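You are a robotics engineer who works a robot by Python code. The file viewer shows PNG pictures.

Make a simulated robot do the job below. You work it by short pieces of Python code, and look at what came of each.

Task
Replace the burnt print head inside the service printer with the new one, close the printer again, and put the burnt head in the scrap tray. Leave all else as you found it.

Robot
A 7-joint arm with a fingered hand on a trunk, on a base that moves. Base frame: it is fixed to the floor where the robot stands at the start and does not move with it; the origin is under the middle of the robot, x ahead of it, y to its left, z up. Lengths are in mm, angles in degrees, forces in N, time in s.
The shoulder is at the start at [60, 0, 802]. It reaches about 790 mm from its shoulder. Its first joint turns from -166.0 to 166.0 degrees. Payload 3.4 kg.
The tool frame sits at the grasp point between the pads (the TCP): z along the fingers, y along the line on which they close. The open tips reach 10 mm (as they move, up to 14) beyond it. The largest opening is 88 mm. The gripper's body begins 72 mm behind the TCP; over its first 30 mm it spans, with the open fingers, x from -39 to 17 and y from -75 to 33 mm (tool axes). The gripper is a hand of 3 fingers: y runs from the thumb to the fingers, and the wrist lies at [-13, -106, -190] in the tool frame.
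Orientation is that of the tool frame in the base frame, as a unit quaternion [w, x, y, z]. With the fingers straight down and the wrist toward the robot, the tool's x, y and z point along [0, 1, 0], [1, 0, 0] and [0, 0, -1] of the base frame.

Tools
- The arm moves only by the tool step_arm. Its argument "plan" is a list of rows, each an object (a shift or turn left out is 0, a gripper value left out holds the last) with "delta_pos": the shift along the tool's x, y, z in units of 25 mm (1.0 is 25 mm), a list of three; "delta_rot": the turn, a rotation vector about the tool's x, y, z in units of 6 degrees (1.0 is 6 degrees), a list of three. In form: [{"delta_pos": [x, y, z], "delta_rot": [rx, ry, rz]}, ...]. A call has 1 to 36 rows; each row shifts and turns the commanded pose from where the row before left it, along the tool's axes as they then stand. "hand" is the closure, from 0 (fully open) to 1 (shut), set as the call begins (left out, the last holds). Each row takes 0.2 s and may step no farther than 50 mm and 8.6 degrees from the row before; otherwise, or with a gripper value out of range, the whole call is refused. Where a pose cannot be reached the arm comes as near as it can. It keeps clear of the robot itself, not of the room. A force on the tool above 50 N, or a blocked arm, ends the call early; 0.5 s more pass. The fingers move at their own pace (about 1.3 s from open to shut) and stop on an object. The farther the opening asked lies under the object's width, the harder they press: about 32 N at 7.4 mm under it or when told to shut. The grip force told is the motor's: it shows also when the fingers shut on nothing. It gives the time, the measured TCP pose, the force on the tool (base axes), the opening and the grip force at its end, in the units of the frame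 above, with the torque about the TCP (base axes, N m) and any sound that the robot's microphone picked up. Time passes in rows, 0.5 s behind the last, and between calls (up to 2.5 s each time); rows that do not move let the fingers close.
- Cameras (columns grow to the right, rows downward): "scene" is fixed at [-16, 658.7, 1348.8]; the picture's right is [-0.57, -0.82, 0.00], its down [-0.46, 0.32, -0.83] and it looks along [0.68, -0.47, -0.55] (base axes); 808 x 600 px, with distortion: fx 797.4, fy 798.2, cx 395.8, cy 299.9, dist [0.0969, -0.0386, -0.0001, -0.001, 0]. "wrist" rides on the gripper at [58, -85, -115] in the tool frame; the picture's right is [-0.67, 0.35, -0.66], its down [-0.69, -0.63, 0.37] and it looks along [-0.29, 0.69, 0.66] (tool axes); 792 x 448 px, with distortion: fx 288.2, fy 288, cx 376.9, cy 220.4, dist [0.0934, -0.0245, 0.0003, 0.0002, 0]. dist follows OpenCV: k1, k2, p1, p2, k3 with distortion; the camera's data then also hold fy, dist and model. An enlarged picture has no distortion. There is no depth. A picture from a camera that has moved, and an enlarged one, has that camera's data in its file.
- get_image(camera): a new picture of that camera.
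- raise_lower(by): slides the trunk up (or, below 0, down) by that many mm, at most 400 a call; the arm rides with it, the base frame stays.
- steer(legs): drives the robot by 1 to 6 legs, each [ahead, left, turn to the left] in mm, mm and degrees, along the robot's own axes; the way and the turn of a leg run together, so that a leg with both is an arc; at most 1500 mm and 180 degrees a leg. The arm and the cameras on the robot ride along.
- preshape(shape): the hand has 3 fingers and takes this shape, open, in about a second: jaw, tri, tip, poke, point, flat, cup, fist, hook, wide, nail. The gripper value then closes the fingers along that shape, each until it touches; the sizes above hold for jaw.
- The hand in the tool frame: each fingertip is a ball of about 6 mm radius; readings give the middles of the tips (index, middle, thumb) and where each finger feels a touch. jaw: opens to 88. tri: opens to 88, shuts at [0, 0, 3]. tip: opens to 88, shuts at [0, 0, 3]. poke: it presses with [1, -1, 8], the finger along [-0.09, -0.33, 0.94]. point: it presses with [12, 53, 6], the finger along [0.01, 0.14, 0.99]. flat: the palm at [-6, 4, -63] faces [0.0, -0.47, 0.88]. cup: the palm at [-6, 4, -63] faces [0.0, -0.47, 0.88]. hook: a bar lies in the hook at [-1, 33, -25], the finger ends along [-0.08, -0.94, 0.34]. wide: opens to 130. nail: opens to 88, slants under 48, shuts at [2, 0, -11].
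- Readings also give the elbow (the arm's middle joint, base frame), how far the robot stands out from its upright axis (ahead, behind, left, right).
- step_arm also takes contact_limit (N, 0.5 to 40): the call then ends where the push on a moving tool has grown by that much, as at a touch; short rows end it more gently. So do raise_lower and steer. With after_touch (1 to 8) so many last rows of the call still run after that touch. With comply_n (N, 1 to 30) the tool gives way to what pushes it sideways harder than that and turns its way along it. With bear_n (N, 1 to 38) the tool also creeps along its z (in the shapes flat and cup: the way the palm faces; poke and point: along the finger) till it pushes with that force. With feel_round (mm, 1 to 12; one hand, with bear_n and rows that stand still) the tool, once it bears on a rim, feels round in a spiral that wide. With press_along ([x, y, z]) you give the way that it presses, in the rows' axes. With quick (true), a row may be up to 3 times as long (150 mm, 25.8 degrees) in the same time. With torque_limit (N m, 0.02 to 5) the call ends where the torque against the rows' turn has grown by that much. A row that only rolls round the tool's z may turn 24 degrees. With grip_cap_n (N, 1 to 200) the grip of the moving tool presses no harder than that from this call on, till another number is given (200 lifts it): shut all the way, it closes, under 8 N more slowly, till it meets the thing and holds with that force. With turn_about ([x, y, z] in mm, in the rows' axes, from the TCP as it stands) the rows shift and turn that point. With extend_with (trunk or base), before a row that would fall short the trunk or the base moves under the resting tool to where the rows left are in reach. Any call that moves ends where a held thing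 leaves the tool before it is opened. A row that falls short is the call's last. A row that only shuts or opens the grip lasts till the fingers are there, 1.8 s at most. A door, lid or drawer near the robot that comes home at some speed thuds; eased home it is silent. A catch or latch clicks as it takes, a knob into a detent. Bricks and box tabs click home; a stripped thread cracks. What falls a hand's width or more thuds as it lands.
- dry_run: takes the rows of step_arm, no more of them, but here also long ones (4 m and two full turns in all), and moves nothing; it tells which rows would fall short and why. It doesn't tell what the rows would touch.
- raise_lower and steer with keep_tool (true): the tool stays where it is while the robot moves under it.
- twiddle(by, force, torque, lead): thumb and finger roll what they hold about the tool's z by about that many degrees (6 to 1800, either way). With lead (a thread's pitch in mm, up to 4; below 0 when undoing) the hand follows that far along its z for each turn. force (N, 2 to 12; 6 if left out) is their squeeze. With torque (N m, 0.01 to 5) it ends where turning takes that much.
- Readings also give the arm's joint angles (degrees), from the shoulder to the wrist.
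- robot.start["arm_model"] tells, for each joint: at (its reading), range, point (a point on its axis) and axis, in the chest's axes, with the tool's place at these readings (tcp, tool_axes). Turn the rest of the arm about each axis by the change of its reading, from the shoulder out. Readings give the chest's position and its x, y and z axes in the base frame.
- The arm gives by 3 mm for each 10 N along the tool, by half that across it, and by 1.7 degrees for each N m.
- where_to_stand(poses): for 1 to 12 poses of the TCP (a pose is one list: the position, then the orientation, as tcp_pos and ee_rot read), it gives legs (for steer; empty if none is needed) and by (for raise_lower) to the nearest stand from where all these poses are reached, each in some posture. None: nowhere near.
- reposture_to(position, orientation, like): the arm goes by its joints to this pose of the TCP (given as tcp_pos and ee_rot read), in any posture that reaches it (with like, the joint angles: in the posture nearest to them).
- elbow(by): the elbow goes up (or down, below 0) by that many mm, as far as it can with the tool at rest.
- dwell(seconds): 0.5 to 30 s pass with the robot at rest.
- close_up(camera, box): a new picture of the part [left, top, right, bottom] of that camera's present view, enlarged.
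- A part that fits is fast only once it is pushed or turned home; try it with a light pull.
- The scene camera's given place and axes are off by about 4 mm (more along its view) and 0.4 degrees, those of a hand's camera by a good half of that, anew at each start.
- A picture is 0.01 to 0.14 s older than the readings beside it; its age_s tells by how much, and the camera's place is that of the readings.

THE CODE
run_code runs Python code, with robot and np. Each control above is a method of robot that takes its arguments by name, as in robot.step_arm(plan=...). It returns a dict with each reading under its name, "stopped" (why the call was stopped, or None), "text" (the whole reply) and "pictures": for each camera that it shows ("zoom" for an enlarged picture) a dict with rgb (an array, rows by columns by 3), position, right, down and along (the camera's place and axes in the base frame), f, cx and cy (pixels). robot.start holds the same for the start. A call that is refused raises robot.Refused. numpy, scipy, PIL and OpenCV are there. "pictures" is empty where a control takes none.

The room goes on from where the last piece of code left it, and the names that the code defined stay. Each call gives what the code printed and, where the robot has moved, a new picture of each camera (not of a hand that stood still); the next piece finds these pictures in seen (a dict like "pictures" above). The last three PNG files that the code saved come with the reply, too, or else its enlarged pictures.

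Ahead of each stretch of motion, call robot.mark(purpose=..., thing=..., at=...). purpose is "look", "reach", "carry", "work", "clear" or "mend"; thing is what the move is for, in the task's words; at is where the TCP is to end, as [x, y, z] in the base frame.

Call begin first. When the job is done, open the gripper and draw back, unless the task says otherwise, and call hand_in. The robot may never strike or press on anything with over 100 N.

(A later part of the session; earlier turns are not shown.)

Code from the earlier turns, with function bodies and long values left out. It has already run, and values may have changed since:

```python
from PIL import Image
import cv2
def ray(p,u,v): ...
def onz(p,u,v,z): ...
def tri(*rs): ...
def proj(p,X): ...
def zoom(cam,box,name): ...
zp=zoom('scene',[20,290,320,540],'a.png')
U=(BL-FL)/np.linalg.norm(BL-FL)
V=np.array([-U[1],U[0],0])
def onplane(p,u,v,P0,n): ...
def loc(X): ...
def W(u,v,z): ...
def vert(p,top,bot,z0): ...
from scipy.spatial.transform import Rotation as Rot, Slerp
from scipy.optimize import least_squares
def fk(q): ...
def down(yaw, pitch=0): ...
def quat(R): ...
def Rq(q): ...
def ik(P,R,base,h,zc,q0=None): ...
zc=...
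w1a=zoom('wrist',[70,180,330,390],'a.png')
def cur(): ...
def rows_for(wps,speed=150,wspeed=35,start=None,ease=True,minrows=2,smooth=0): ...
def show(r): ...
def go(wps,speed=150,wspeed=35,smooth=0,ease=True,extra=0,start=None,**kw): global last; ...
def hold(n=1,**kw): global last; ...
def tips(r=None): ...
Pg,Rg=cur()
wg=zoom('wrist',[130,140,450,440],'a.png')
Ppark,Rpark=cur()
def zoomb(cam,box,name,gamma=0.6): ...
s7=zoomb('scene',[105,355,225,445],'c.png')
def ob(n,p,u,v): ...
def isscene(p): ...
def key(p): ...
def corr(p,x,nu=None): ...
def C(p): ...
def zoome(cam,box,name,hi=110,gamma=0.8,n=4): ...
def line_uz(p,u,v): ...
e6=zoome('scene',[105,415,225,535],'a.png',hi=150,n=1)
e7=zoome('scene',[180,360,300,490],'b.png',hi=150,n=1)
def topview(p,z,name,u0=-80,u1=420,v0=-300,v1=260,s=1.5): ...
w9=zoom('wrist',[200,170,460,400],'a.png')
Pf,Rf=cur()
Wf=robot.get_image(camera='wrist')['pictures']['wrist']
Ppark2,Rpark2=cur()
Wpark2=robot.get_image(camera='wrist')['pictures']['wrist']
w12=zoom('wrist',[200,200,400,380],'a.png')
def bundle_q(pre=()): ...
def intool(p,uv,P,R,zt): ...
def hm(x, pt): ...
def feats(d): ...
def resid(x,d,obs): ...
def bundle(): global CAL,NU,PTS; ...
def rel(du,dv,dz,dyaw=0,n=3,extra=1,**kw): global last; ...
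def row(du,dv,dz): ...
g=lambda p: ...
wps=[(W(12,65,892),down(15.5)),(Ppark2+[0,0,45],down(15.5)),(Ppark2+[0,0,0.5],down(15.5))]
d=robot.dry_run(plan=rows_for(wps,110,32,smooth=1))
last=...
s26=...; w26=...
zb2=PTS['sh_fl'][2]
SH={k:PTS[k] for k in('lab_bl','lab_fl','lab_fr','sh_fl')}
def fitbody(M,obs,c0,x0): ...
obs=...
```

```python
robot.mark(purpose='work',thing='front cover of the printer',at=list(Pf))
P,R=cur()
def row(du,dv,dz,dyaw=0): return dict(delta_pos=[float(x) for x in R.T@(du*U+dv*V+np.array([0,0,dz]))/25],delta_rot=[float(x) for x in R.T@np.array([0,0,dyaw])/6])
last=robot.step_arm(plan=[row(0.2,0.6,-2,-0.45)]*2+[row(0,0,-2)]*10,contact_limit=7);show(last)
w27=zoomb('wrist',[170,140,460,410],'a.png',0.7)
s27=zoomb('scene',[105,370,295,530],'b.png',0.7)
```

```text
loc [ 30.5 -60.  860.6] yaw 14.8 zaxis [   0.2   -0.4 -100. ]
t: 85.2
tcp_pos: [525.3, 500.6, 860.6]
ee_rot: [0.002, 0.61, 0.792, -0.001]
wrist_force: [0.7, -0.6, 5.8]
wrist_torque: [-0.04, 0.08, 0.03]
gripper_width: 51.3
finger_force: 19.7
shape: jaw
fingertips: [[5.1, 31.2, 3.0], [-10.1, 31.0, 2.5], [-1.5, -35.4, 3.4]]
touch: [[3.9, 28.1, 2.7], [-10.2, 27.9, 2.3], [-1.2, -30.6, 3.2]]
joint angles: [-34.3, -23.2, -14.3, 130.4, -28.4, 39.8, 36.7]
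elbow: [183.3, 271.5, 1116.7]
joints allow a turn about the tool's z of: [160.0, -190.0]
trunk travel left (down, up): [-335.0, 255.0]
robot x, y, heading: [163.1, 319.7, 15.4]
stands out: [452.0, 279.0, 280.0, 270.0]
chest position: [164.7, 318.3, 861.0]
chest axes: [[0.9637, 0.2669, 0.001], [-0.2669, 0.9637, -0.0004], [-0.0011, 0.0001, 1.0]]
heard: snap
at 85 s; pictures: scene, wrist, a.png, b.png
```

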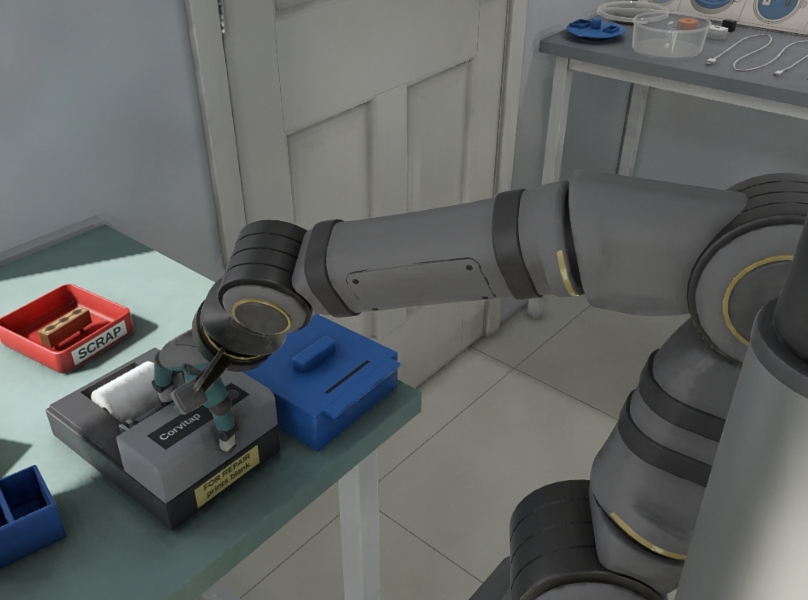

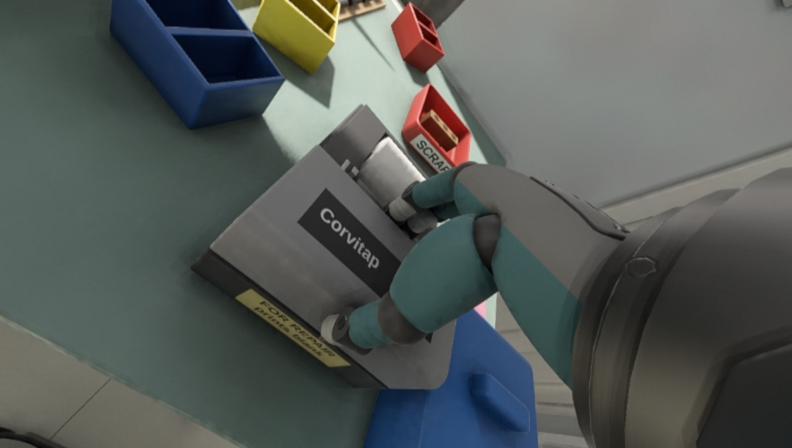

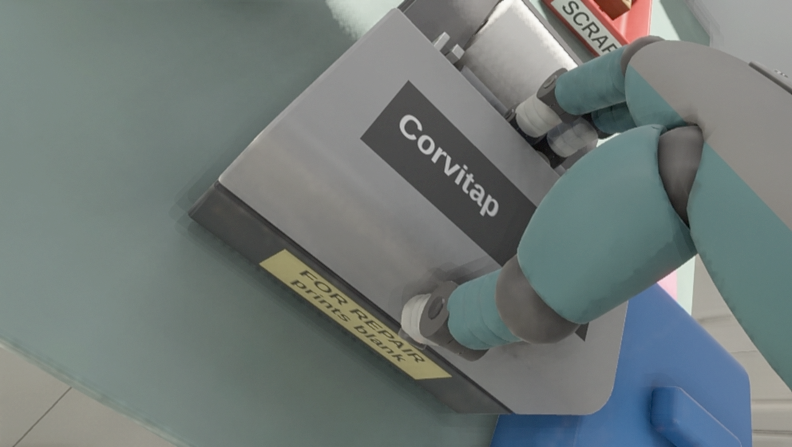

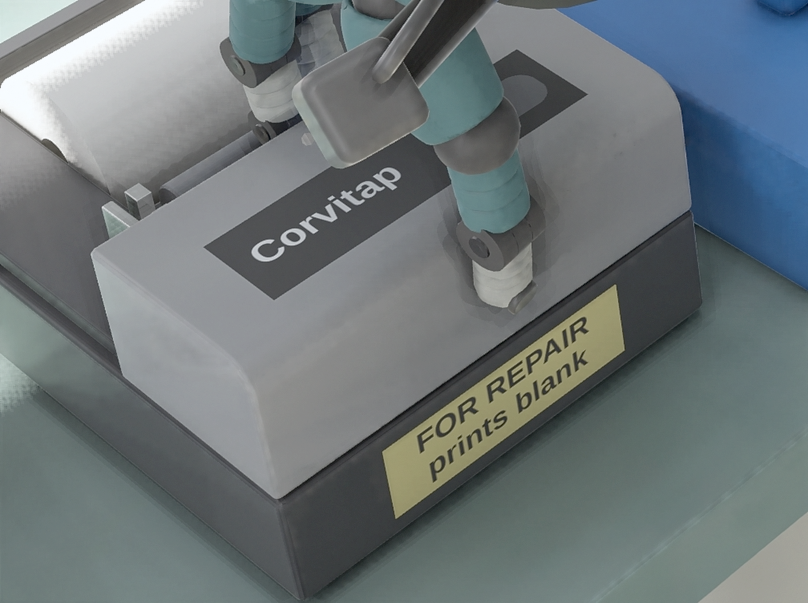

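```python
robot.mark(purpose='clear',thing='front cover of the printer',at=list(W(29,-60,900)))
P,R=cur()
last=robot.step_arm(plan=[row(-0.7,0,2.2),row(-0.7,0,0.3),row(0,0,0)],hand=0.27);show(last)
print(loc(Ppark))
if last['finger_force']<2:
    robot.mark(purpose='reach',thing='printer cover',at=list(Ppark))
    P=cur()[0];lp=loc(Ppark)
    go([(P+[0,0,42],down(15.5)),(W(31,-120,908),down(15.5))],speed=120,smooth=1)
    s28=zoomb('scene',[105,370,295,530],'b.png',0.7)
    w28=zoomb('wrist',[250,200,480,448],'a.png',0.7)
```

```text
loc [ 28.6 -61.1 860.5] yaw 14.5 zaxis [   0.2   -0.7 -100. ]
t: 86.3
tcp_pos: [523.8, 499.1, 860.5]
ee_rot: [0.003, 0.612, 0.791, -0.002]
wrist_force: [-2.1, 0.0, 0.7]
wrist_torque: [-0.01, -0.06, -0.05]
gripper_width: 63.0
finger_force: 0.0
shape: jaw
fingertips: [[5.1, 38.0, 3.0], [-10.3, 37.1, 2.9], [-0.6, -39.3, 1.6]]
touch: [-, [-10.2, 45.2, 2.6], -]
joint angles: [-34.1, -23.6, -14.0, 130.9, -28.6, 39.9, 37.1]
elbow: [180.4, 272.0, 1115.2]
joints allow a turn about the tool's z of: [160.0, -190.0]
trunk travel left (down, up): [-335.0, 255.0]
robot x, y, heading: [163.1, 319.7, 15.4]
stands out: [453.0, 279.0, 281.0, 270.0]
chest position: [164.6, 318.4, 860.8]
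chest axes: [[0.9637, 0.2669, 0.001], [-0.2669, 0.9637, -0.0005], [-0.0011, 0.0002, 1.0]]
[  36.1 -204.9  856.7]
loc [  30.8 -118.6  908.7] yaw 15.7 zaxis [   0.3    0.8 -100. ]
t: 88.3
tcp_pos: [541.3, 444.3, 908.7]
ee_rot: [-0.001, 0.604, 0.797, 0.004]
wrist_force: [0.5, 0.5, 0.8]
wrist_torque: [0.0, 0.0, -0.01]
gripper_width: 63.3
finger_force: 0.0
shape: jaw
fingertips: [[5.1, 38.0, 3.0], [-9.0, 38.6, 3.0], [-0.6, -39.3, 1.6]]
joint angles: [-36.8, -29.7, -25.5, 124.6, -24.8, 47.2, 21.3]
elbow: [172.2, 246.3, 1105.4]
joints allow a turn about the tool's z of: [140.0, -150.0]
trunk travel left (down, up): [-335.0, 255.0]
robot x, y, heading: [163.1, 319.7, 15.4]
stands out: [456.0, 279.0, 281.0, 270.0]
chest position: [164.9, 318.4, 861.6]
chest axes: [[0.9637, 0.2669, 0.0007], [-0.2669, 0.9637, -0.0004], [-0.0008, 0.0002, 1.0]]
at 88 s; pictures: scene, wrist, b.png, a.png
```

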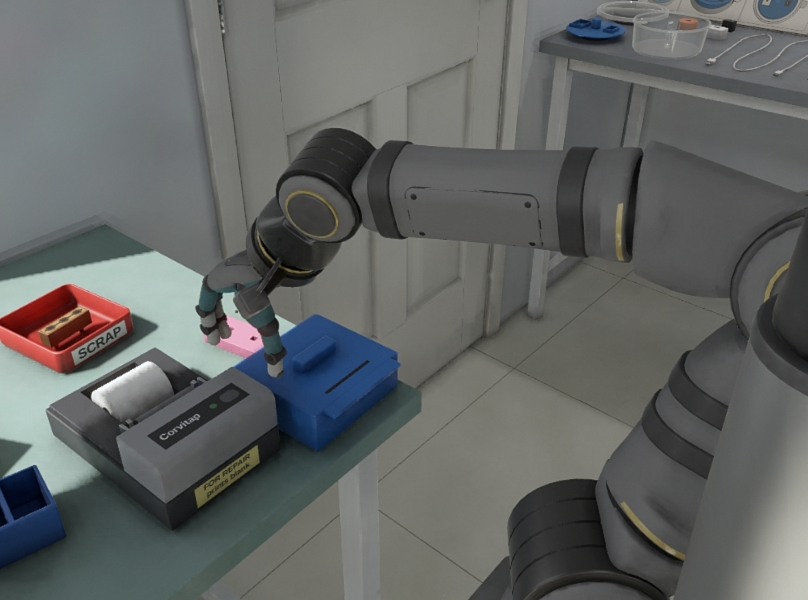

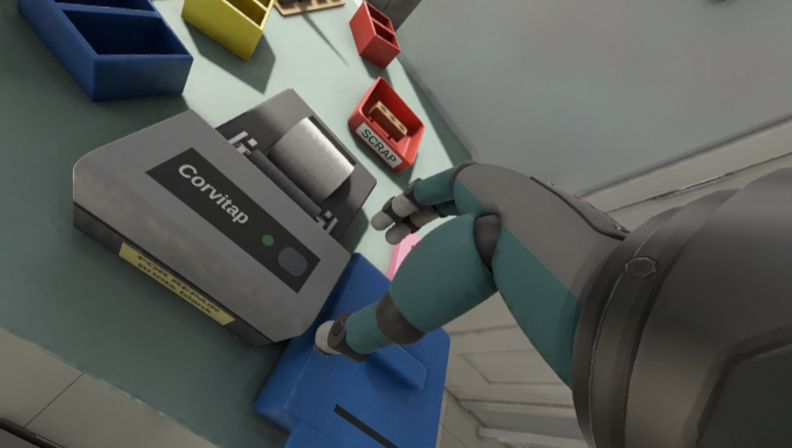

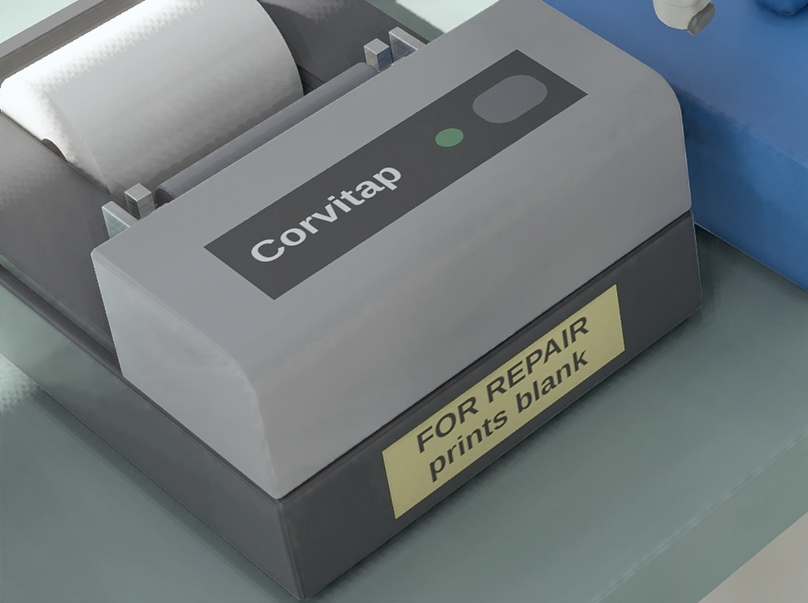

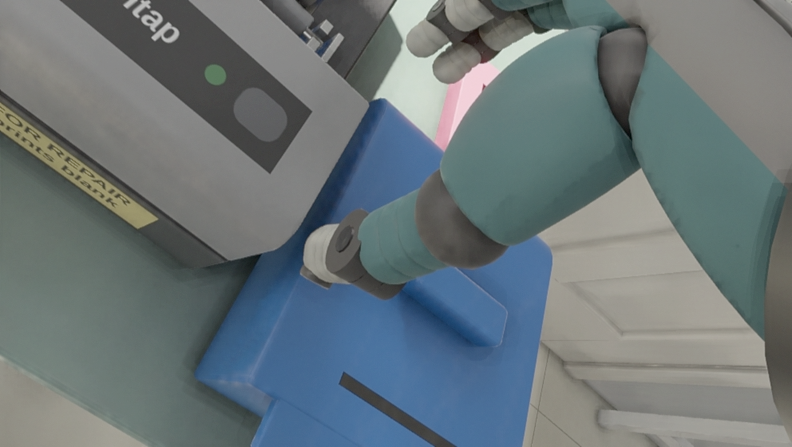

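```python
s29=zoomb('scene',[105,355,225,445],'c.png')
e=cv2.Canny(cv2.GaussianBlur(s7['rgb'],(3,3),0),20,45)>0
im=(255*(s29['rgb']/255.)**0.7).astype(np.uint8);im[e]=(255,0,0);Image.fromarray(im).save('c.png')
wps=[(W(33,-195,900),down(15.5)),(W(33,-205,885),down(15.5)),(W(33,-205,857.5),down(15.5))]
d=robot.dry_run(plan=rows_for(wps,80,32,smooth=1));print(d['text'])
if 'every row' in d['text']:
    go(wps,speed=80,smooth=1,hand=0.6,extra=1)
    hold(6,hand=1.0,grip_cap_n=15)
    W30=robot.get_image(camera='wrist')['pictures']['wrist']
    w30=zoom('wrist',[130,140,450,440],'a.png')
```

```text
every row is in reach
fingertips at the last pose, as now bent (base frame): [[602.0, 375.0, 853.0], [606.0, 362.0, 853.0], [529.0, 350.0, 855.0]]
loc [  32.8 -205.6  857.8] yaw 15.7 zaxis [  -0.2    0.1 -100. ]
t: 90.7
tcp_pos: [566.7, 361.0, 857.8]
ee_rot: [-0.001, 0.604, 0.797, 0.0]
wrist_force: [0.0, 0.5, -0.7]
wrist_torque: [-0.03, -0.05, -0.02]
gripper_width: 35.3
finger_force: 0.0
shape: jaw
fingertips: [[5.6, 22.7, 3.3], [-8.9, 24.4, 2.8], [0.6, -23.2, 1.9]]
joint angles: [-37.0, -31.0, -43.6, 129.6, -24.8, 38.2, 5.4]
elbow: [176.4, 229.8, 1096.4]
joints allow a turn about the tool's z of: [190.0, -170.0]
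trunk travel left (down, up): [-335.0, 255.0]
robot x, y, heading: [163.1, 319.7, 15.4]
stands out: [451.0, 279.0, 280.0, 270.0]
chest position: [164.9, 318.3, 861.0]
chest axes: [[0.9637, 0.2669, 0.0007], [-0.2669, 0.9637, -0.0003], [-0.0008, 0.0001, 1.0]]
loc [  32.9 -205.9  857.5] yaw 15.7 zaxis [  -0.3   -0.  -100. ]
t: 92.9
tcp_pos: [566.8, 360.7, 857.5]
ee_rot: [-0.001, 0.604, 0.797, -0.001]
wrist_force: [-0.4, 0.9, -0.4]
mean force: [0.01, -0.05, -0.07]
wrist_torque: [-0.03, -0.04, -0.02]
gripper_width: 10.2
finger_force: 15.0
shape: jaw
fingertips: [[4.3, 8.8, 3.6], [-8.8, 8.9, 3.9], [-0.1, -13.7, 1.7]]
touch: [[5.6, 6.0, 2.4], [-8.7, 6.1, 3.2], [-0.2, -10.5, 2.6]]
joint angles: [-37.0, -31.0, -43.7, 129.7, -24.8, 38.1, 5.3]
elbow: [176.4, 229.8, 1096.4]
joints allow a turn about the tool's z of: [190.0, -170.0]
trunk travel left (down, up): [-335.0, 255.0]
robot x, y, heading: [163.1, 319.7, 15.4]
stands out: [440.0, 279.0, 280.0, 270.0]
chest position: [164.9, 318.3, 861.0]
chest axes: [[0.9637, 0.2669, 0.0007], [-0.2669, 0.9637, -0.0003], [-0.0008, 0.0001, 1.0]]
at 93 s; pictures: scene, wrist, c.png, a.png
```

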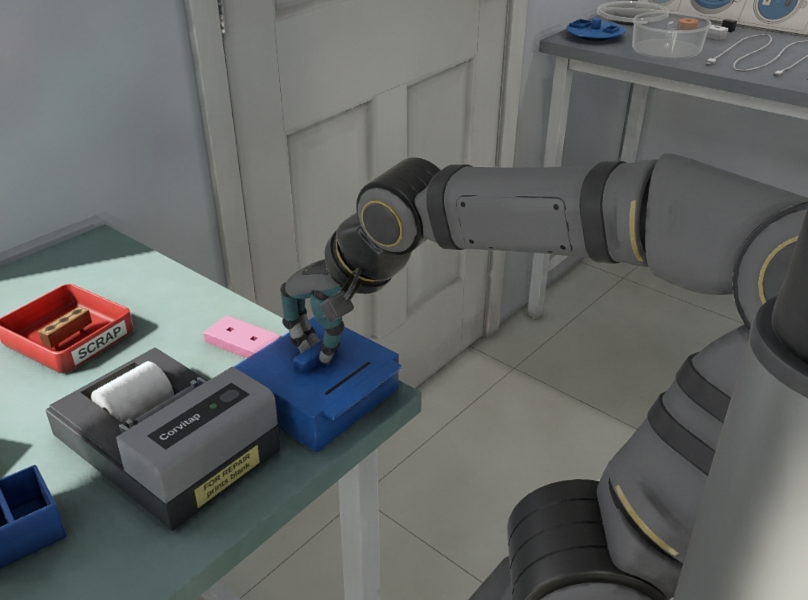

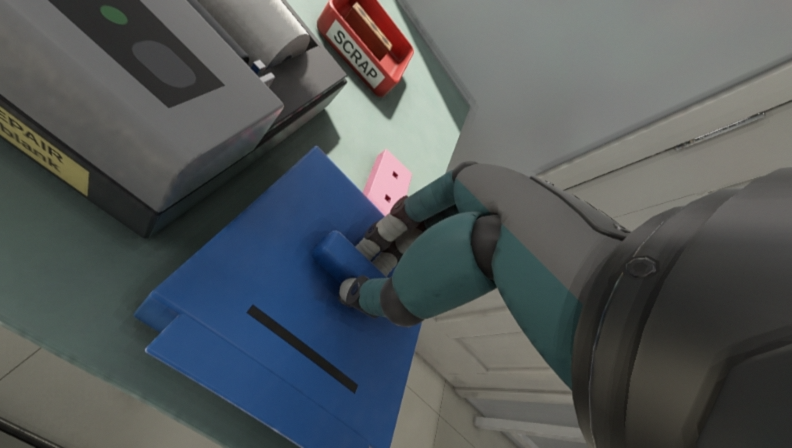

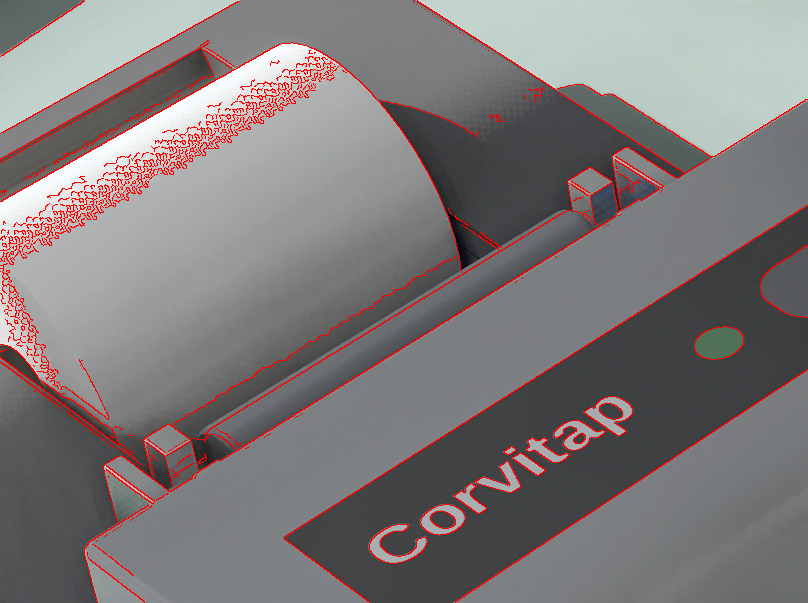

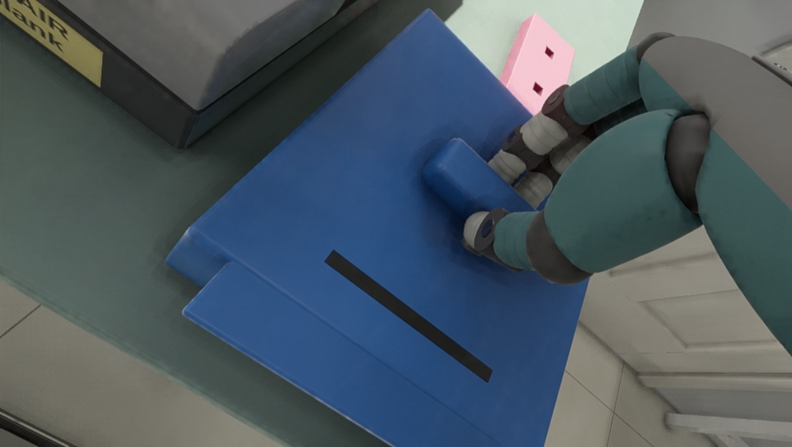

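```python
P30,R30=cur()
A=[intool(wg,uv,Pg,Rg,10.3) for uv in [(335,256),(326,267),(490,391),(495,380)]]
Bq=[intool(w30,uv,P30,R30,11.0) for uv in [(333,250),(324,261),(488,383),(493,371)]]
print(np.array(A),np.array(Bq))
dA=np.mean(Bq,axis=0)-np.mean(A,axis=0);ang=lambda A:np.degrees(np.arctan2(*((A[0]+A[1]-A[2]-A[3])[[1,0]])));print(dA,ang(A),ang(Bq))
lg=loc(Pg);YC=15.5+ang(Bq)-ang(A);tu,tv=lg[0]-dA[1],lg[1]-dA[0];print(tu,tv,YC)
robot.mark(purpose='carry',thing='printer cover',at=list(W(tu,tv,893)))
wps=[(W(36,-206,945),down(15.6)),(W(55,-185,958),down(15.6)),(W(tu,tv-10,958),down(YC)),(W(tu+3,tv,945),down(YC)),(W(tu+3,tv,906),down(YC))]
d=robot.dry_run(plan=rows_for(wps,100,32,smooth=1));print(d['text'])
```

```text
[[ 32.6 -45.8  10.3]
 [ 32.7 -49.4  10.3]
 [-31.3 -50.   10.3]
 [-31.6 -46.5  10.3]] [[ 33.9 -44.1  11. ]
 [ 34.  -47.8  11. ]
 [-30.2 -47.7  11. ]
 [-30.3 -43.9  11. ]]
[1.3 2.1 0.7] 0.5335725539827049 -0.11033135784514518
118.57259826962569 -62.26713877983052 14.85609608817215
every row is in reach
fingertips at the last pose, as now bent (base frame): [[621.0, 530.0, 902.0], [625.0, 516.0, 901.0], [600.0, 519.0, 903.0]]
at 93 s; pictures: scene, wrist
```

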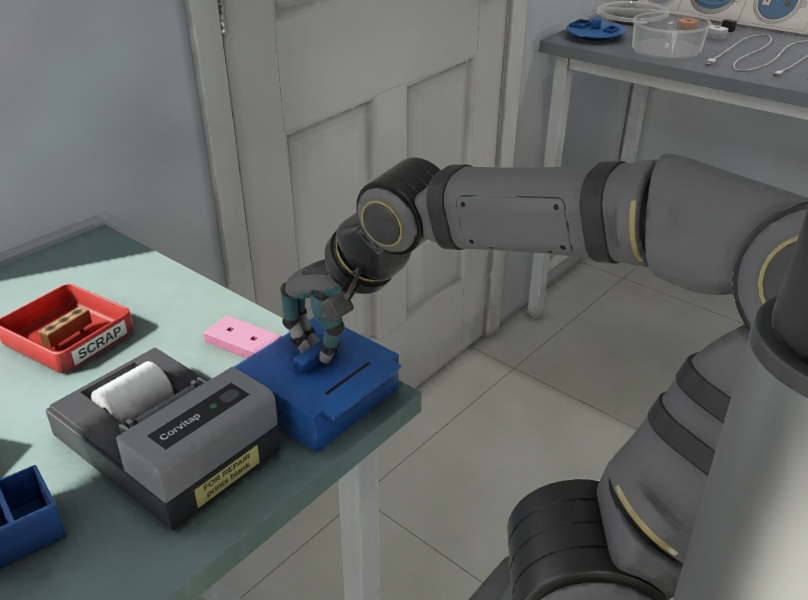

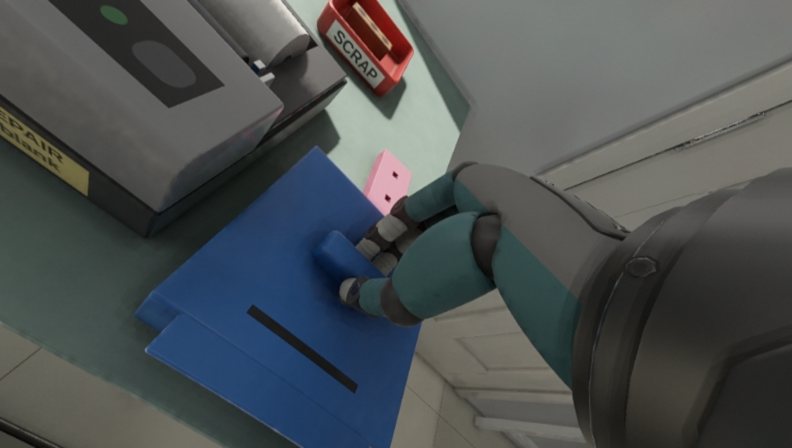

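```python
wps=[(W(36,-206,945),down(15.6)),(W(55,-185,960),down(15.6)),(W(tu,tv-10,958),down(YC)),(W(tu+3,tv,952),down(YC)),(W(tu+3,tv,941),down(YC))]
go(wps,speed=100,smooth=1,extra=1)
w31=zoomb('wrist',[110,140,430,440],'a.png',0.8)
s31=zoomb('scene',[10,260,300,500],'b.png',0.8)
```

```text
loc [122.2 -61.4 940. ] yaw 14.5 zaxis [  -0.     0.3 -100. ]
t: 96.7
tcp_pos: [614.0, 523.9, 940.0]
ee_rot: [-0.001, 0.612, 0.791, 0.001]
wrist_force: [0.0, 0.8, -0.8]
wrist_torque: [0.0, 0.02, 0.0]
gripper_width: 9.6
finger_force: 14.8
shape: jaw
fingertips: [[4.3, 8.8, 3.6], [-8.8, 8.9, 3.9], [-0.1, -13.7, 1.7]]
touch: [[4.6, 5.7, 2.9], [-9.0, 6.0, 4.2], [-0.4, -10.5, 2.1]]
joint angles: [-46.4, -4.9, -32.8, 99.3, -14.1, 49.3, 19.5]
elbow: [242.3, 329.0, 1122.3]
joints allow a turn about the tool's z of: [100.0, -110.0]
trunk travel left (down, up): [-335.0, 255.0]
robot x, y, heading: [163.1, 319.7, 15.4]
stands out: [530.0, 279.0, 281.0, 270.0]
chest position: [165.1, 318.6, 861.5]
chest axes: [[0.9637, 0.2669, 0.0004], [-0.2669, 0.9637, -0.0006], [-0.0005, 0.0005, 1.0]]
at 97 s; pictures: scene, wrist, a.png, b.png
```

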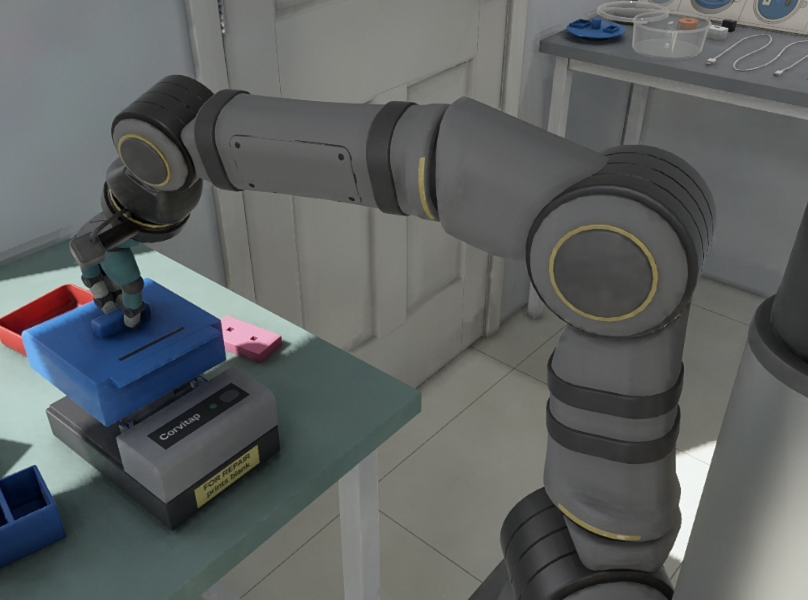

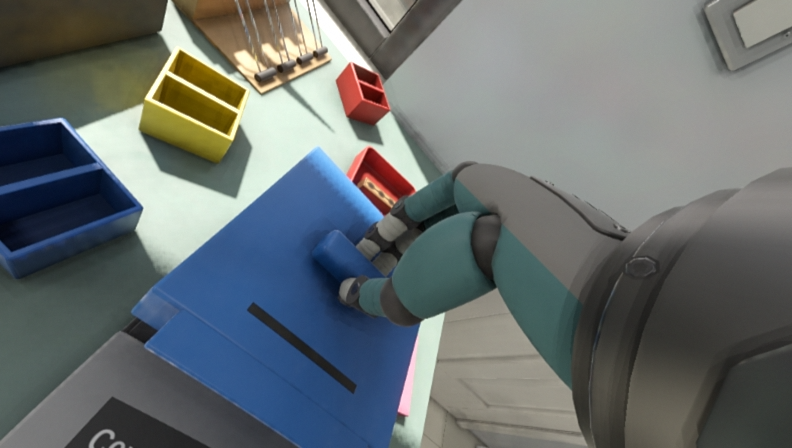

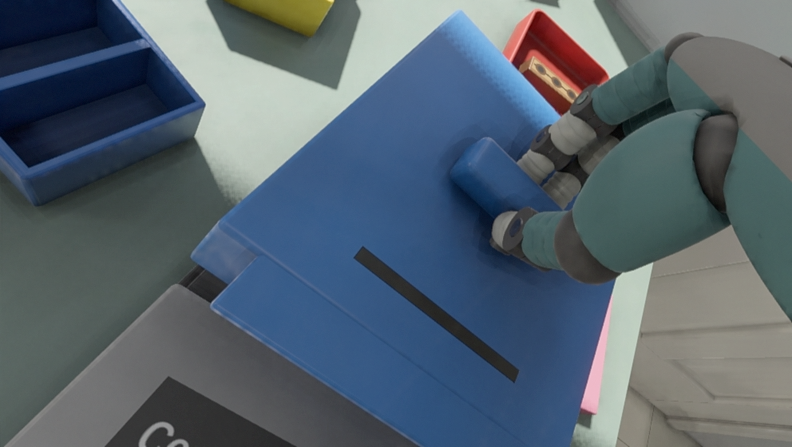

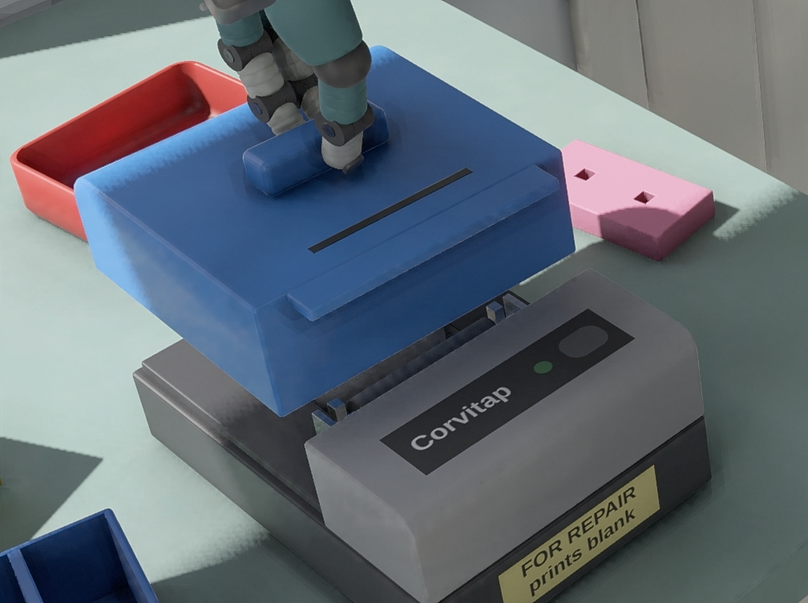

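```python
ob('lab_bl',w31,168,376);ob('bin_c',w31,206,104);ob('bin_c',w1a,202,62);ob('sh_rlt',w31,178,284);ob('sh_rlt',e6,160,112);ob('sh_rlt',w26,394,8) if False else None
bundle_q(('slot','sh','bin'))
zb2=PTS['sh_fl'][2]
CV={k:PTS[k] for k in('slot_fl','slot_bl','slot_fr','slot_br')}
CV['b_rl']=onz(C(zc),215,296,zb2);print(loc(CV['b_rl']))
vl=loc(PTS['sh_fl'])[1];ur=loc(onz(C(e6),202,277,zb2))[0];print(vl,ur,loc(onz(C(e7),577,302,zb2)))
CV['b_fl']=W(ur+0.8,vl,zb2);CV['b_fr']=W(ur+0.8,loc(onz(C(e7),577,302,zb2))[1],zb2)
obs=[('slot_fl',s31,315,254),('slot_bl',s31,307,249),('slot_fr',s31,474,172),('slot_br',s31,466,167),('b_fl',s31,281,418),('b_rl',s31,97,268),('b_fr',s31,576,251),
     ('slot_bl',w31,363,246),('slot_fl',w31,354,258),('slot_fr',w31,515,383),('slot_br',w31,519,370),('b_fl',w31,190,258)]
x=fitbody(CV,obs,W(120,-60,zb2),[0,0,48,0,0,0])
```

```text
cal [-1.55, 0.43, 8.31, 0.09, -0.21, 0.09, -0.58, 0.78, -4.35, -0.06, 0.02, 0.1] rms 0.4248387644527612 2
slot_fl [ 71.5 -27.8 882.1] [0.9, 0.9, 0.8, 0.2]
slot_bl [ 75.3 -27.7 882.4] [0.8, 1.4, 0.4, 1.0]
slot_fr [ 71.2 -91.7 882.3] [0.4, 0.3, 0.4]
slot_br [ 75.  -91.6 882.4] [0.8, 1.8, 0.4]
sh_fl [ -1.3   2.1 837.3] [0.3, 0.5]
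bin_c [118.4  45.  843.3] [0.6, 0.7]
sh_rlt [ 57.8   1.5 875. ] [0.9, 0.5]
Traceback (most recent call last):
  File "code65", line 5, in <module>
    CV['b_rl']=onz(C(zc),215,296,zb2);print(loc(CV['b_rl']))
                   ~^^^^
  File "code20", line 46, in C
    def C(p): return corr(p,CAL,NU)
                     ~~~~^^^^^^^^^^
  File "code20", line 21, in corr
    A=np.array([p['right'],p['down'],p['along']]).T;c=x[:6] if isscene(p) else x[6:12]
                ~^^^^^^^^^
TypeError: 'int' object is not subscriptable
at 97 s; pictures: none, as the robot has not moved
```

```python
CV['b_rl']=onz(C(zp),107,284,zb2);print(loc(CV['b_rl']))
vl=loc(PTS['sh_fl'])[1];ur=loc(onz(C(e6),202,277,zb2))[0];print(vl,ur,loc(onz(C(e7),577,302,zb2)))
CV['b_fl']=W(ur+0.8,vl,zb2);CV['b_fr']=W(ur+0.8,loc(onz(C(e7),577,302,zb2))[1],zb2)
obs=[('slot_fl',s31,315,254),('slot_bl',s31,307,249),('slot_fr',s31,474,172),('slot_br',s31,466,167),('b_fl',s31,281,418),('b_rl',s31,97,268),('b_fr',s31,576,251),
     ('slot_bl',w31,363,246),('slot_fl',w31,354,258),('slot_fr',w31,515,383),('slot_br',w31,519,370),('b_fl',w31,190,258)]
x=fitbody(CV,obs,W(120,-60,zb2),[0,0,48,0,0,0])
```

```text
[182.1   1.7 837.3]
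2.059073652236592 57.222537804939044 [  -2.4 -119.8  837.3]
du,dv,dz, rotU,rotV,rotZ [3.09, 0.37, 46.63, 0.62, 0.22, -1.59] [-0.6  0.1  0.7 -0.1 -0.6 -0.3  0.6  0.8  2.4  0.6  0.9 -1.7 -1.2  1.1
  0.3 -0.9  0.1 -1.2  0.3 -0.4  0.8  0.  -1.5  0.6]
at 97 s; pictures: none, as the robot has not moved
```

```python
P,R=cur()
def row(du,dv,dz,dyaw=0,ru=0,rv=0): return dict(delta_pos=[float(x) for x in R.T@(du*U+dv*V+np.array([0,0,dz]))/25],delta_rot=[float(x) for x in R.T@(np.array([0,0,dyaw])+ru*U+rv*V)/6])
last=robot.step_arm(plan=[row(0,0,-2,0.75,-0.25),row(0,0,-4,0.75,-0.25)]+[row(-0.25,0,-5)]*6+[row(0,0,-2),row(0,0,0)],contact_limit=4);show(last)
w32=zoomb('wrist',[110,140,430,440],'a.png',0.8)
s32=zoomb('scene',[20,290,280,500],'b.png',0.8)
```

```text
loc [120.7 -63.5 901.4] yaw 16.2 zaxis [   0.2   -1.1 -100. ]
t: 99.2
tcp_pos: [613.1, 521.5, 901.4]
ee_rot: [0.004, 0.601, 0.8, -0.004]
wrist_force: [0.2, -0.6, -1.6]
wrist_torque: [-0.01, 0.01, -0.03]
gripper_width: 9.6
finger_force: 15.2
shape: jaw
fingertips: [[4.3, 8.8, 3.6], [-8.8, 8.9, 3.9], [-0.1, -13.7, 1.7]]
touch: [[5.3, 6.2, 3.3], [-8.9, 6.0, 3.8], [-0.6, -10.5, 1.7]]
joint angles: [-45.6, -5.0, -32.5, 106.4, -15.1, 42.5, 19.4]
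elbow: [242.3, 329.0, 1122.3]
joints allow a turn about the tool's z of: [110.0, -120.0]
trunk travel left (down, up): [-335.0, 255.0]
robot x, y, heading: [163.1, 319.7, 15.4]
stands out: [527.0, 279.0, 281.0, 270.0]
chest position: [165.1, 318.6, 861.5]
chest axes: [[0.9637, 0.2669, 0.0004], [-0.2669, 0.9637, -0.0006], [-0.0006, 0.0005, 1.0]]
at 99 s; pictures: scene, wrist, a.png, b.png
```

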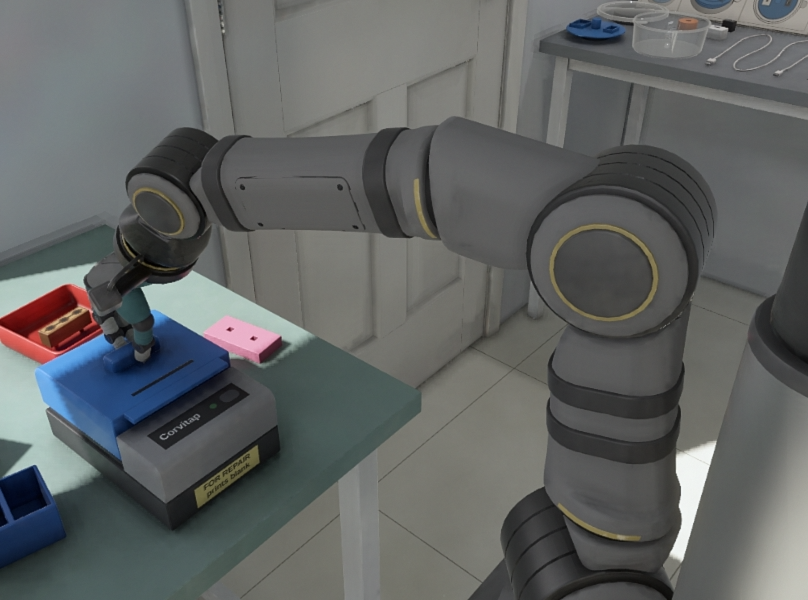

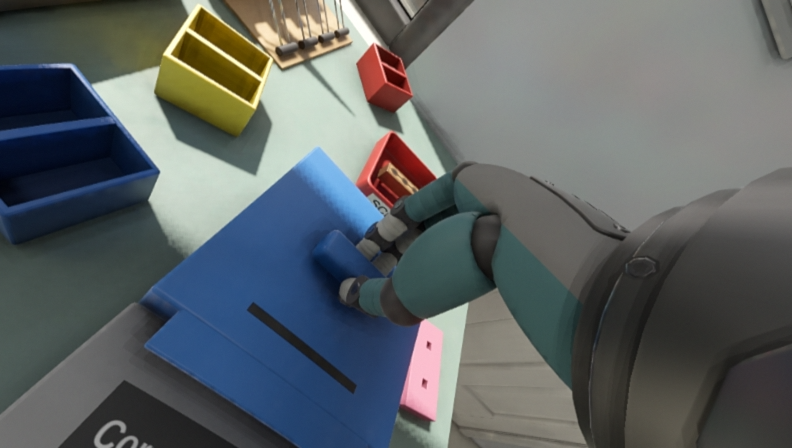

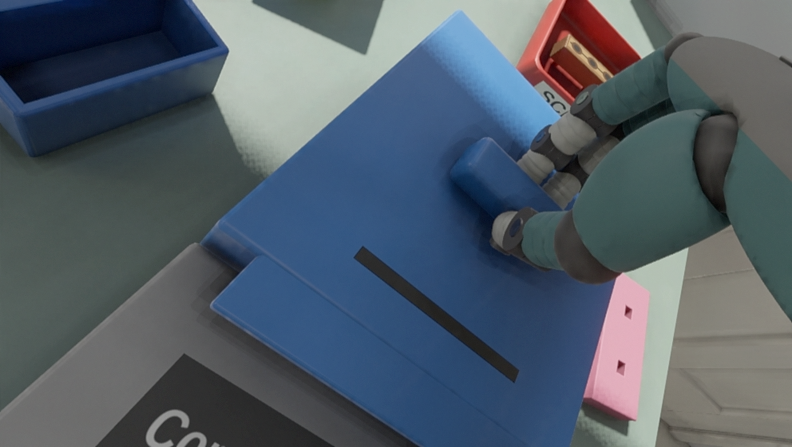

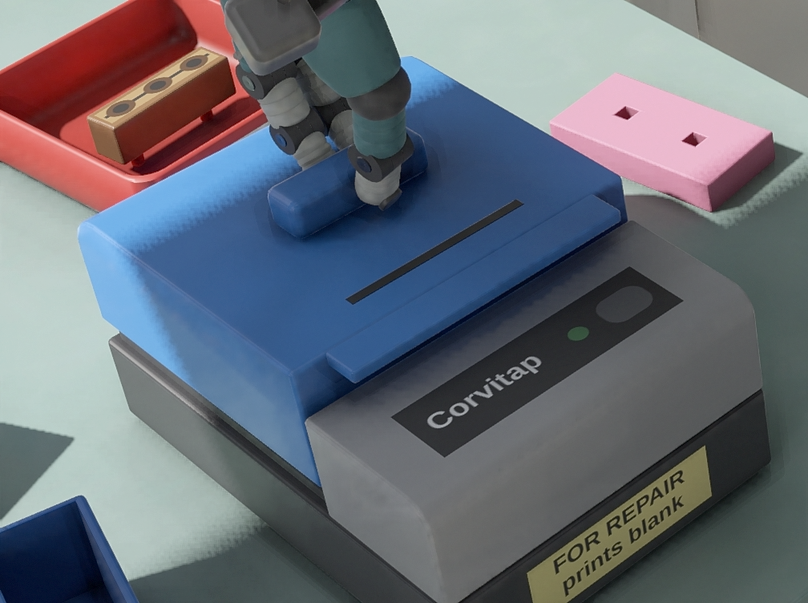

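```python
ob('lab_bl',w32,184,353);ob('bin_c',w32,229,50);ob('sh_rlt',w32,194,242)
ob('foamh1',w32,628,312);ob('foamh1',s32,627,113);ob('foamh2',w32,621,367);ob('foamh2',s32,694,140)
bundle_q(('sh','bin','foamh'))
for k in('slot_fl','slot_bl','slot_fr','slot_br'): CV[k]=PTS[k]
zb2=PTS['sh_fl'][2];CV['b_rl']=onz(C(zp),107,284,zb2)
obs=[('slot_fl',s32,353,305),('slot_bl',s32,345,299),('slot_fr',s32,525,204),('slot_br',s32,516,199),('b_rl',s32,103,319),
     ('slot_bl',w32,363,246),('slot_fl',w32,354,258),('slot_fr',w32,515,383),('slot_br',w32,519,370)]
x=fitbody(CV,obs,W(120,-60,zb2),[0,0,8,0,0,0])
```

```text
cal [-1.56, 0.1, 8.14, 0.07, -0.2, 0.07, -0.63, 0.74, -4.5, -0.06, 0.04, 0.09] rms 0.42417769911240916 2
sh_fl [ -1.3   2.1 837.4] [0.3, 0.5]
bin_c [119.   45.4 841.8] [0.7, 0.6, 0.3]
sh_rlt [ 57.5   1.7 875.2] [1.4, 0.3, 0.9]
foamh1 [ 176.1 -211.3  813.4] [0.8, 0.5]
foamh2 [ 142.4 -216.3  813.4] [0.2, 0.1]
du,dv,dz, rotU,rotV,rotZ [-0.05, -0.43, 8.74, 0.37, 0.8, 0.26] [ 0.9 -0.5  1.  -0.3 -0.2  0.   0.8  0.6  0.  -0.  -0.6 -0.9 -0.9 -1.
  0.2 -0.3  0.7  0. ]
at 99 s; pictures: none, as the robot has not moved
```

```python
robot.mark(purpose='work',thing='printer cover',at=list(W(120.5,-63,892.5)))
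P,R=cur()
last=robot.step_arm(plan=[row(-0.3,0.4,-1.2,-0.2)]+[row(0,0,-1.5)]*8,contact_limit=9);show(last)
w33=zoomb('wrist',[110,140,430,440],'a.png',0.8)
s33=zoomb('scene',[20,290,320,540],'b.png',0.8)
```

```text
loc [119.8 -61.6 892.4] yaw 16.3 zaxis [   0.3   -1.  -100. ]
t: 101.4
tcp_pos: [611.7, 523.1, 892.4]
ee_rot: [0.004, 0.6, 0.8, -0.003]
wrist_force: [-1.5, 0.7, 8.1]
wrist_torque: [-0.01, -0.02, -0.01]
gripper_width: 9.7
finger_force: 15.3
shape: jaw
fingertips: [[4.3, 8.8, 3.6], [-8.8, 8.9, 3.9], [-0.1, -13.7, 1.7]]
touch: [[5.5, 6.1, 3.7], [-9.0, 6.3, 4.1], [-0.1, -10.5, 2.0]]
joint angles: [-45.4, -4.8, -32.3, 108.1, -15.5, 40.5, 20.1]
elbow: [242.6, 333.6, 1123.4]
joints allow a turn about the tool's z of: [120.0, -120.0]
trunk travel left (down, up): [-335.0, 255.0]
robot x, y, heading: [163.1, 319.7, 15.4]
stands out: [527.0, 279.0, 281.0, 270.0]
chest position: [164.6, 317.5, 861.5]
chest axes: [[0.9637, 0.2669, 0.0012], [-0.2669, 0.9637, -0.0006], [-0.0013, 0.0003, 1.0]]
heard: snap
at 101 s; pictures: scene, wrist, a.png, b.png
```

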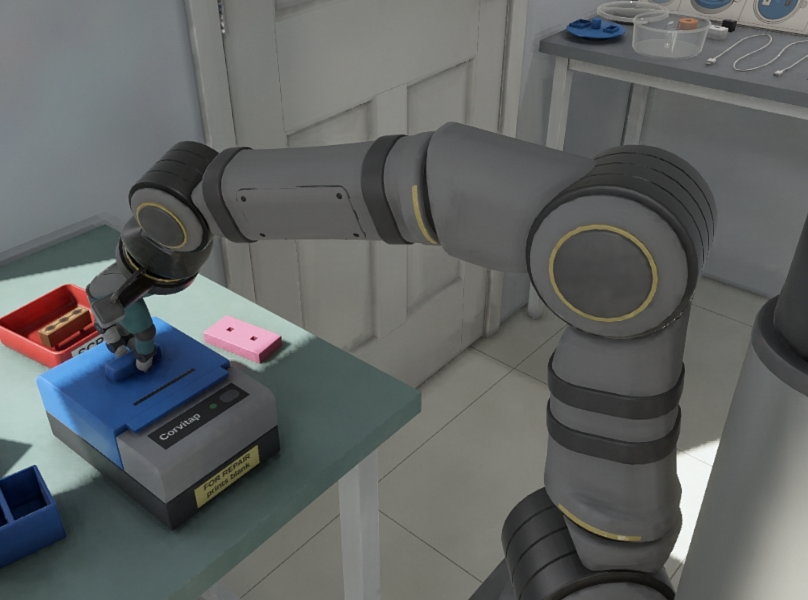

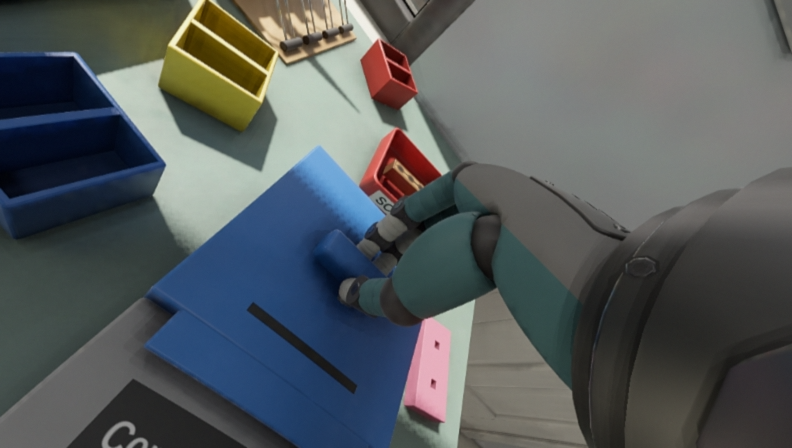

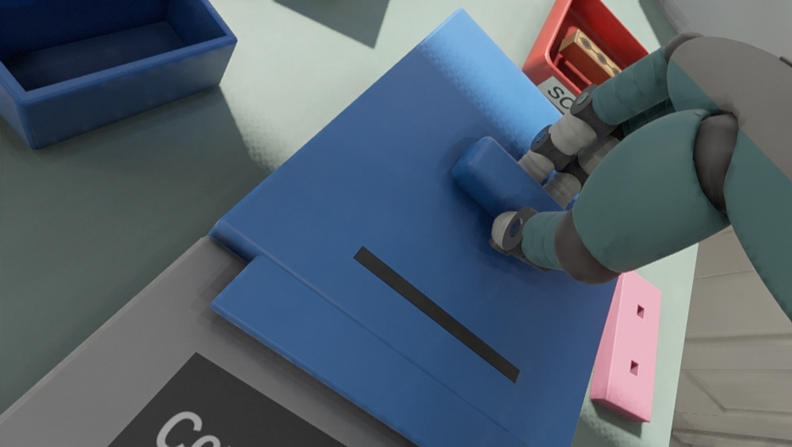

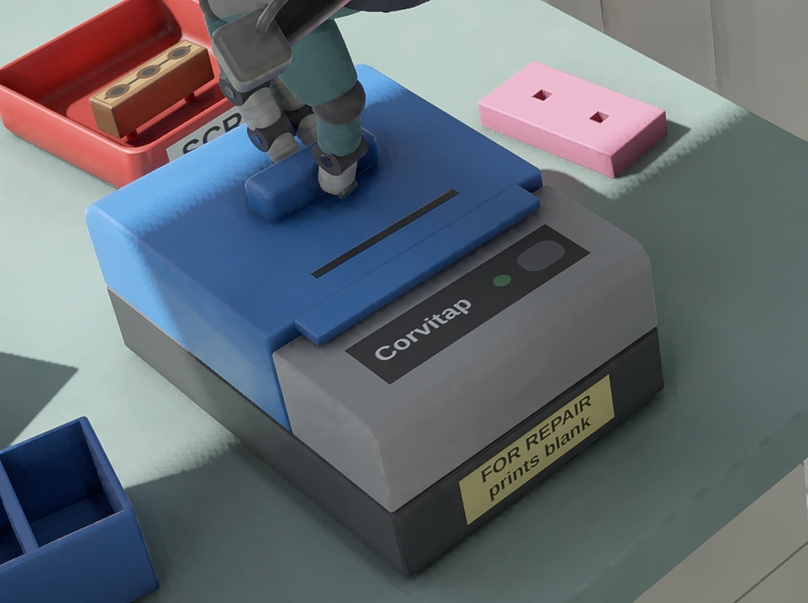

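```python
robot.mark(purpose='clear',thing='printer cover',at=list(W(70,-100,1040)))
P,R=cur()
last=robot.step_arm(plan=[row(0,0,3.0),row(0,0,0.5),row(0,0,0)],hand=0.55);show(last)
P=cur()[0]
go([(P+[0,0,50],down(15.8)),(W(70,-100,1040),down(15.5))],speed=140,smooth=1,hand=0.0)
s34=zoom('scene',[20,290,320,540],'a.png')
e=cv2.Canny(cv2.GaussianBlur(zp['rgb'],(3,3),0),20,45)>0
im=s34['rgb'].copy();im[e]=(255,255,0);Image.fromarray(im).save('b.png')
s35=zoom('scene',[0,270,150,385],'c.png')
```

```text
loc [119.9 -62.1 892.3] yaw 16.3 zaxis [   0.2   -1.1 -100. ]
t: 102.6
tcp_pos: [612.0, 522.7, 892.3]
ee_rot: [0.004, 0.6, 0.8, -0.004]
wrist_force: [0.1, -0.4, -0.5]
wrist_torque: [0.02, 0.0, -0.02]
gripper_width: 36.8
finger_force: 0.1
shape: jaw
fingertips: [[4.3, 25.2, 3.4], [-8.6, 26.6, 3.3], [0.3, -28.2, 3.1]]
joint angles: [-45.4, -4.8, -32.3, 107.9, -15.4, 40.8, 19.9]
elbow: [242.6, 333.6, 1123.4]
joints allow a turn about the tool's z of: [120.0, -120.0]
trunk travel left (down, up): [-335.0, 255.0]
robot x, y, heading: [163.1, 319.7, 15.4]
stands out: [539.0, 279.0, 281.0, 270.0]
chest position: [166.0, 318.1, 861.4]
chest axes: [[0.9637, 0.2669, 0.0005], [-0.2669, 0.9637, -0.0006], [-0.0006, 0.0005, 1.0]]
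loc [  70.8 -101.6 1039.4] yaw 15.2 zaxis [   0.1    0.2 -100. ]
t: 104.8
tcp_pos: [575.3, 471.4, 1039.4]
ee_rot: [0.0, 0.607, 0.794, 0.001]
wrist_force: [1.2, 0.6, 0.5]
wrist_torque: [0.0, 0.01, 0.01]
gripper_width: 86.8
finger_force: 0.0
shape: jaw
fingertips: [[4.9, 49.2, 3.1], [-9.8, 50.2, 2.8], [0.2, -50.1, 0.6]]
joint angles: [-47.2, -15.7, -31.5, 88.9, -17.8, 68.5, 15.5]
elbow: [217.1, 287.0, 1118.7]
joints allow a turn about the tool's z of: [90.0, -50.0]
trunk travel left (down, up): [-335.0, 255.0]
robot x, y, heading: [163.1, 319.7, 15.4]
stands out: [498.0, 279.0, 281.0, 270.0]
chest position: [165.5, 319.1, 861.5]
chest axes: [[0.9637, 0.2669, 0.0006], [-0.2669, 0.9637, -0.0005], [-0.0007, 0.0003, 1.0]]
at 105 s; pictures: scene, wrist, a.png, b.png, c.png
```

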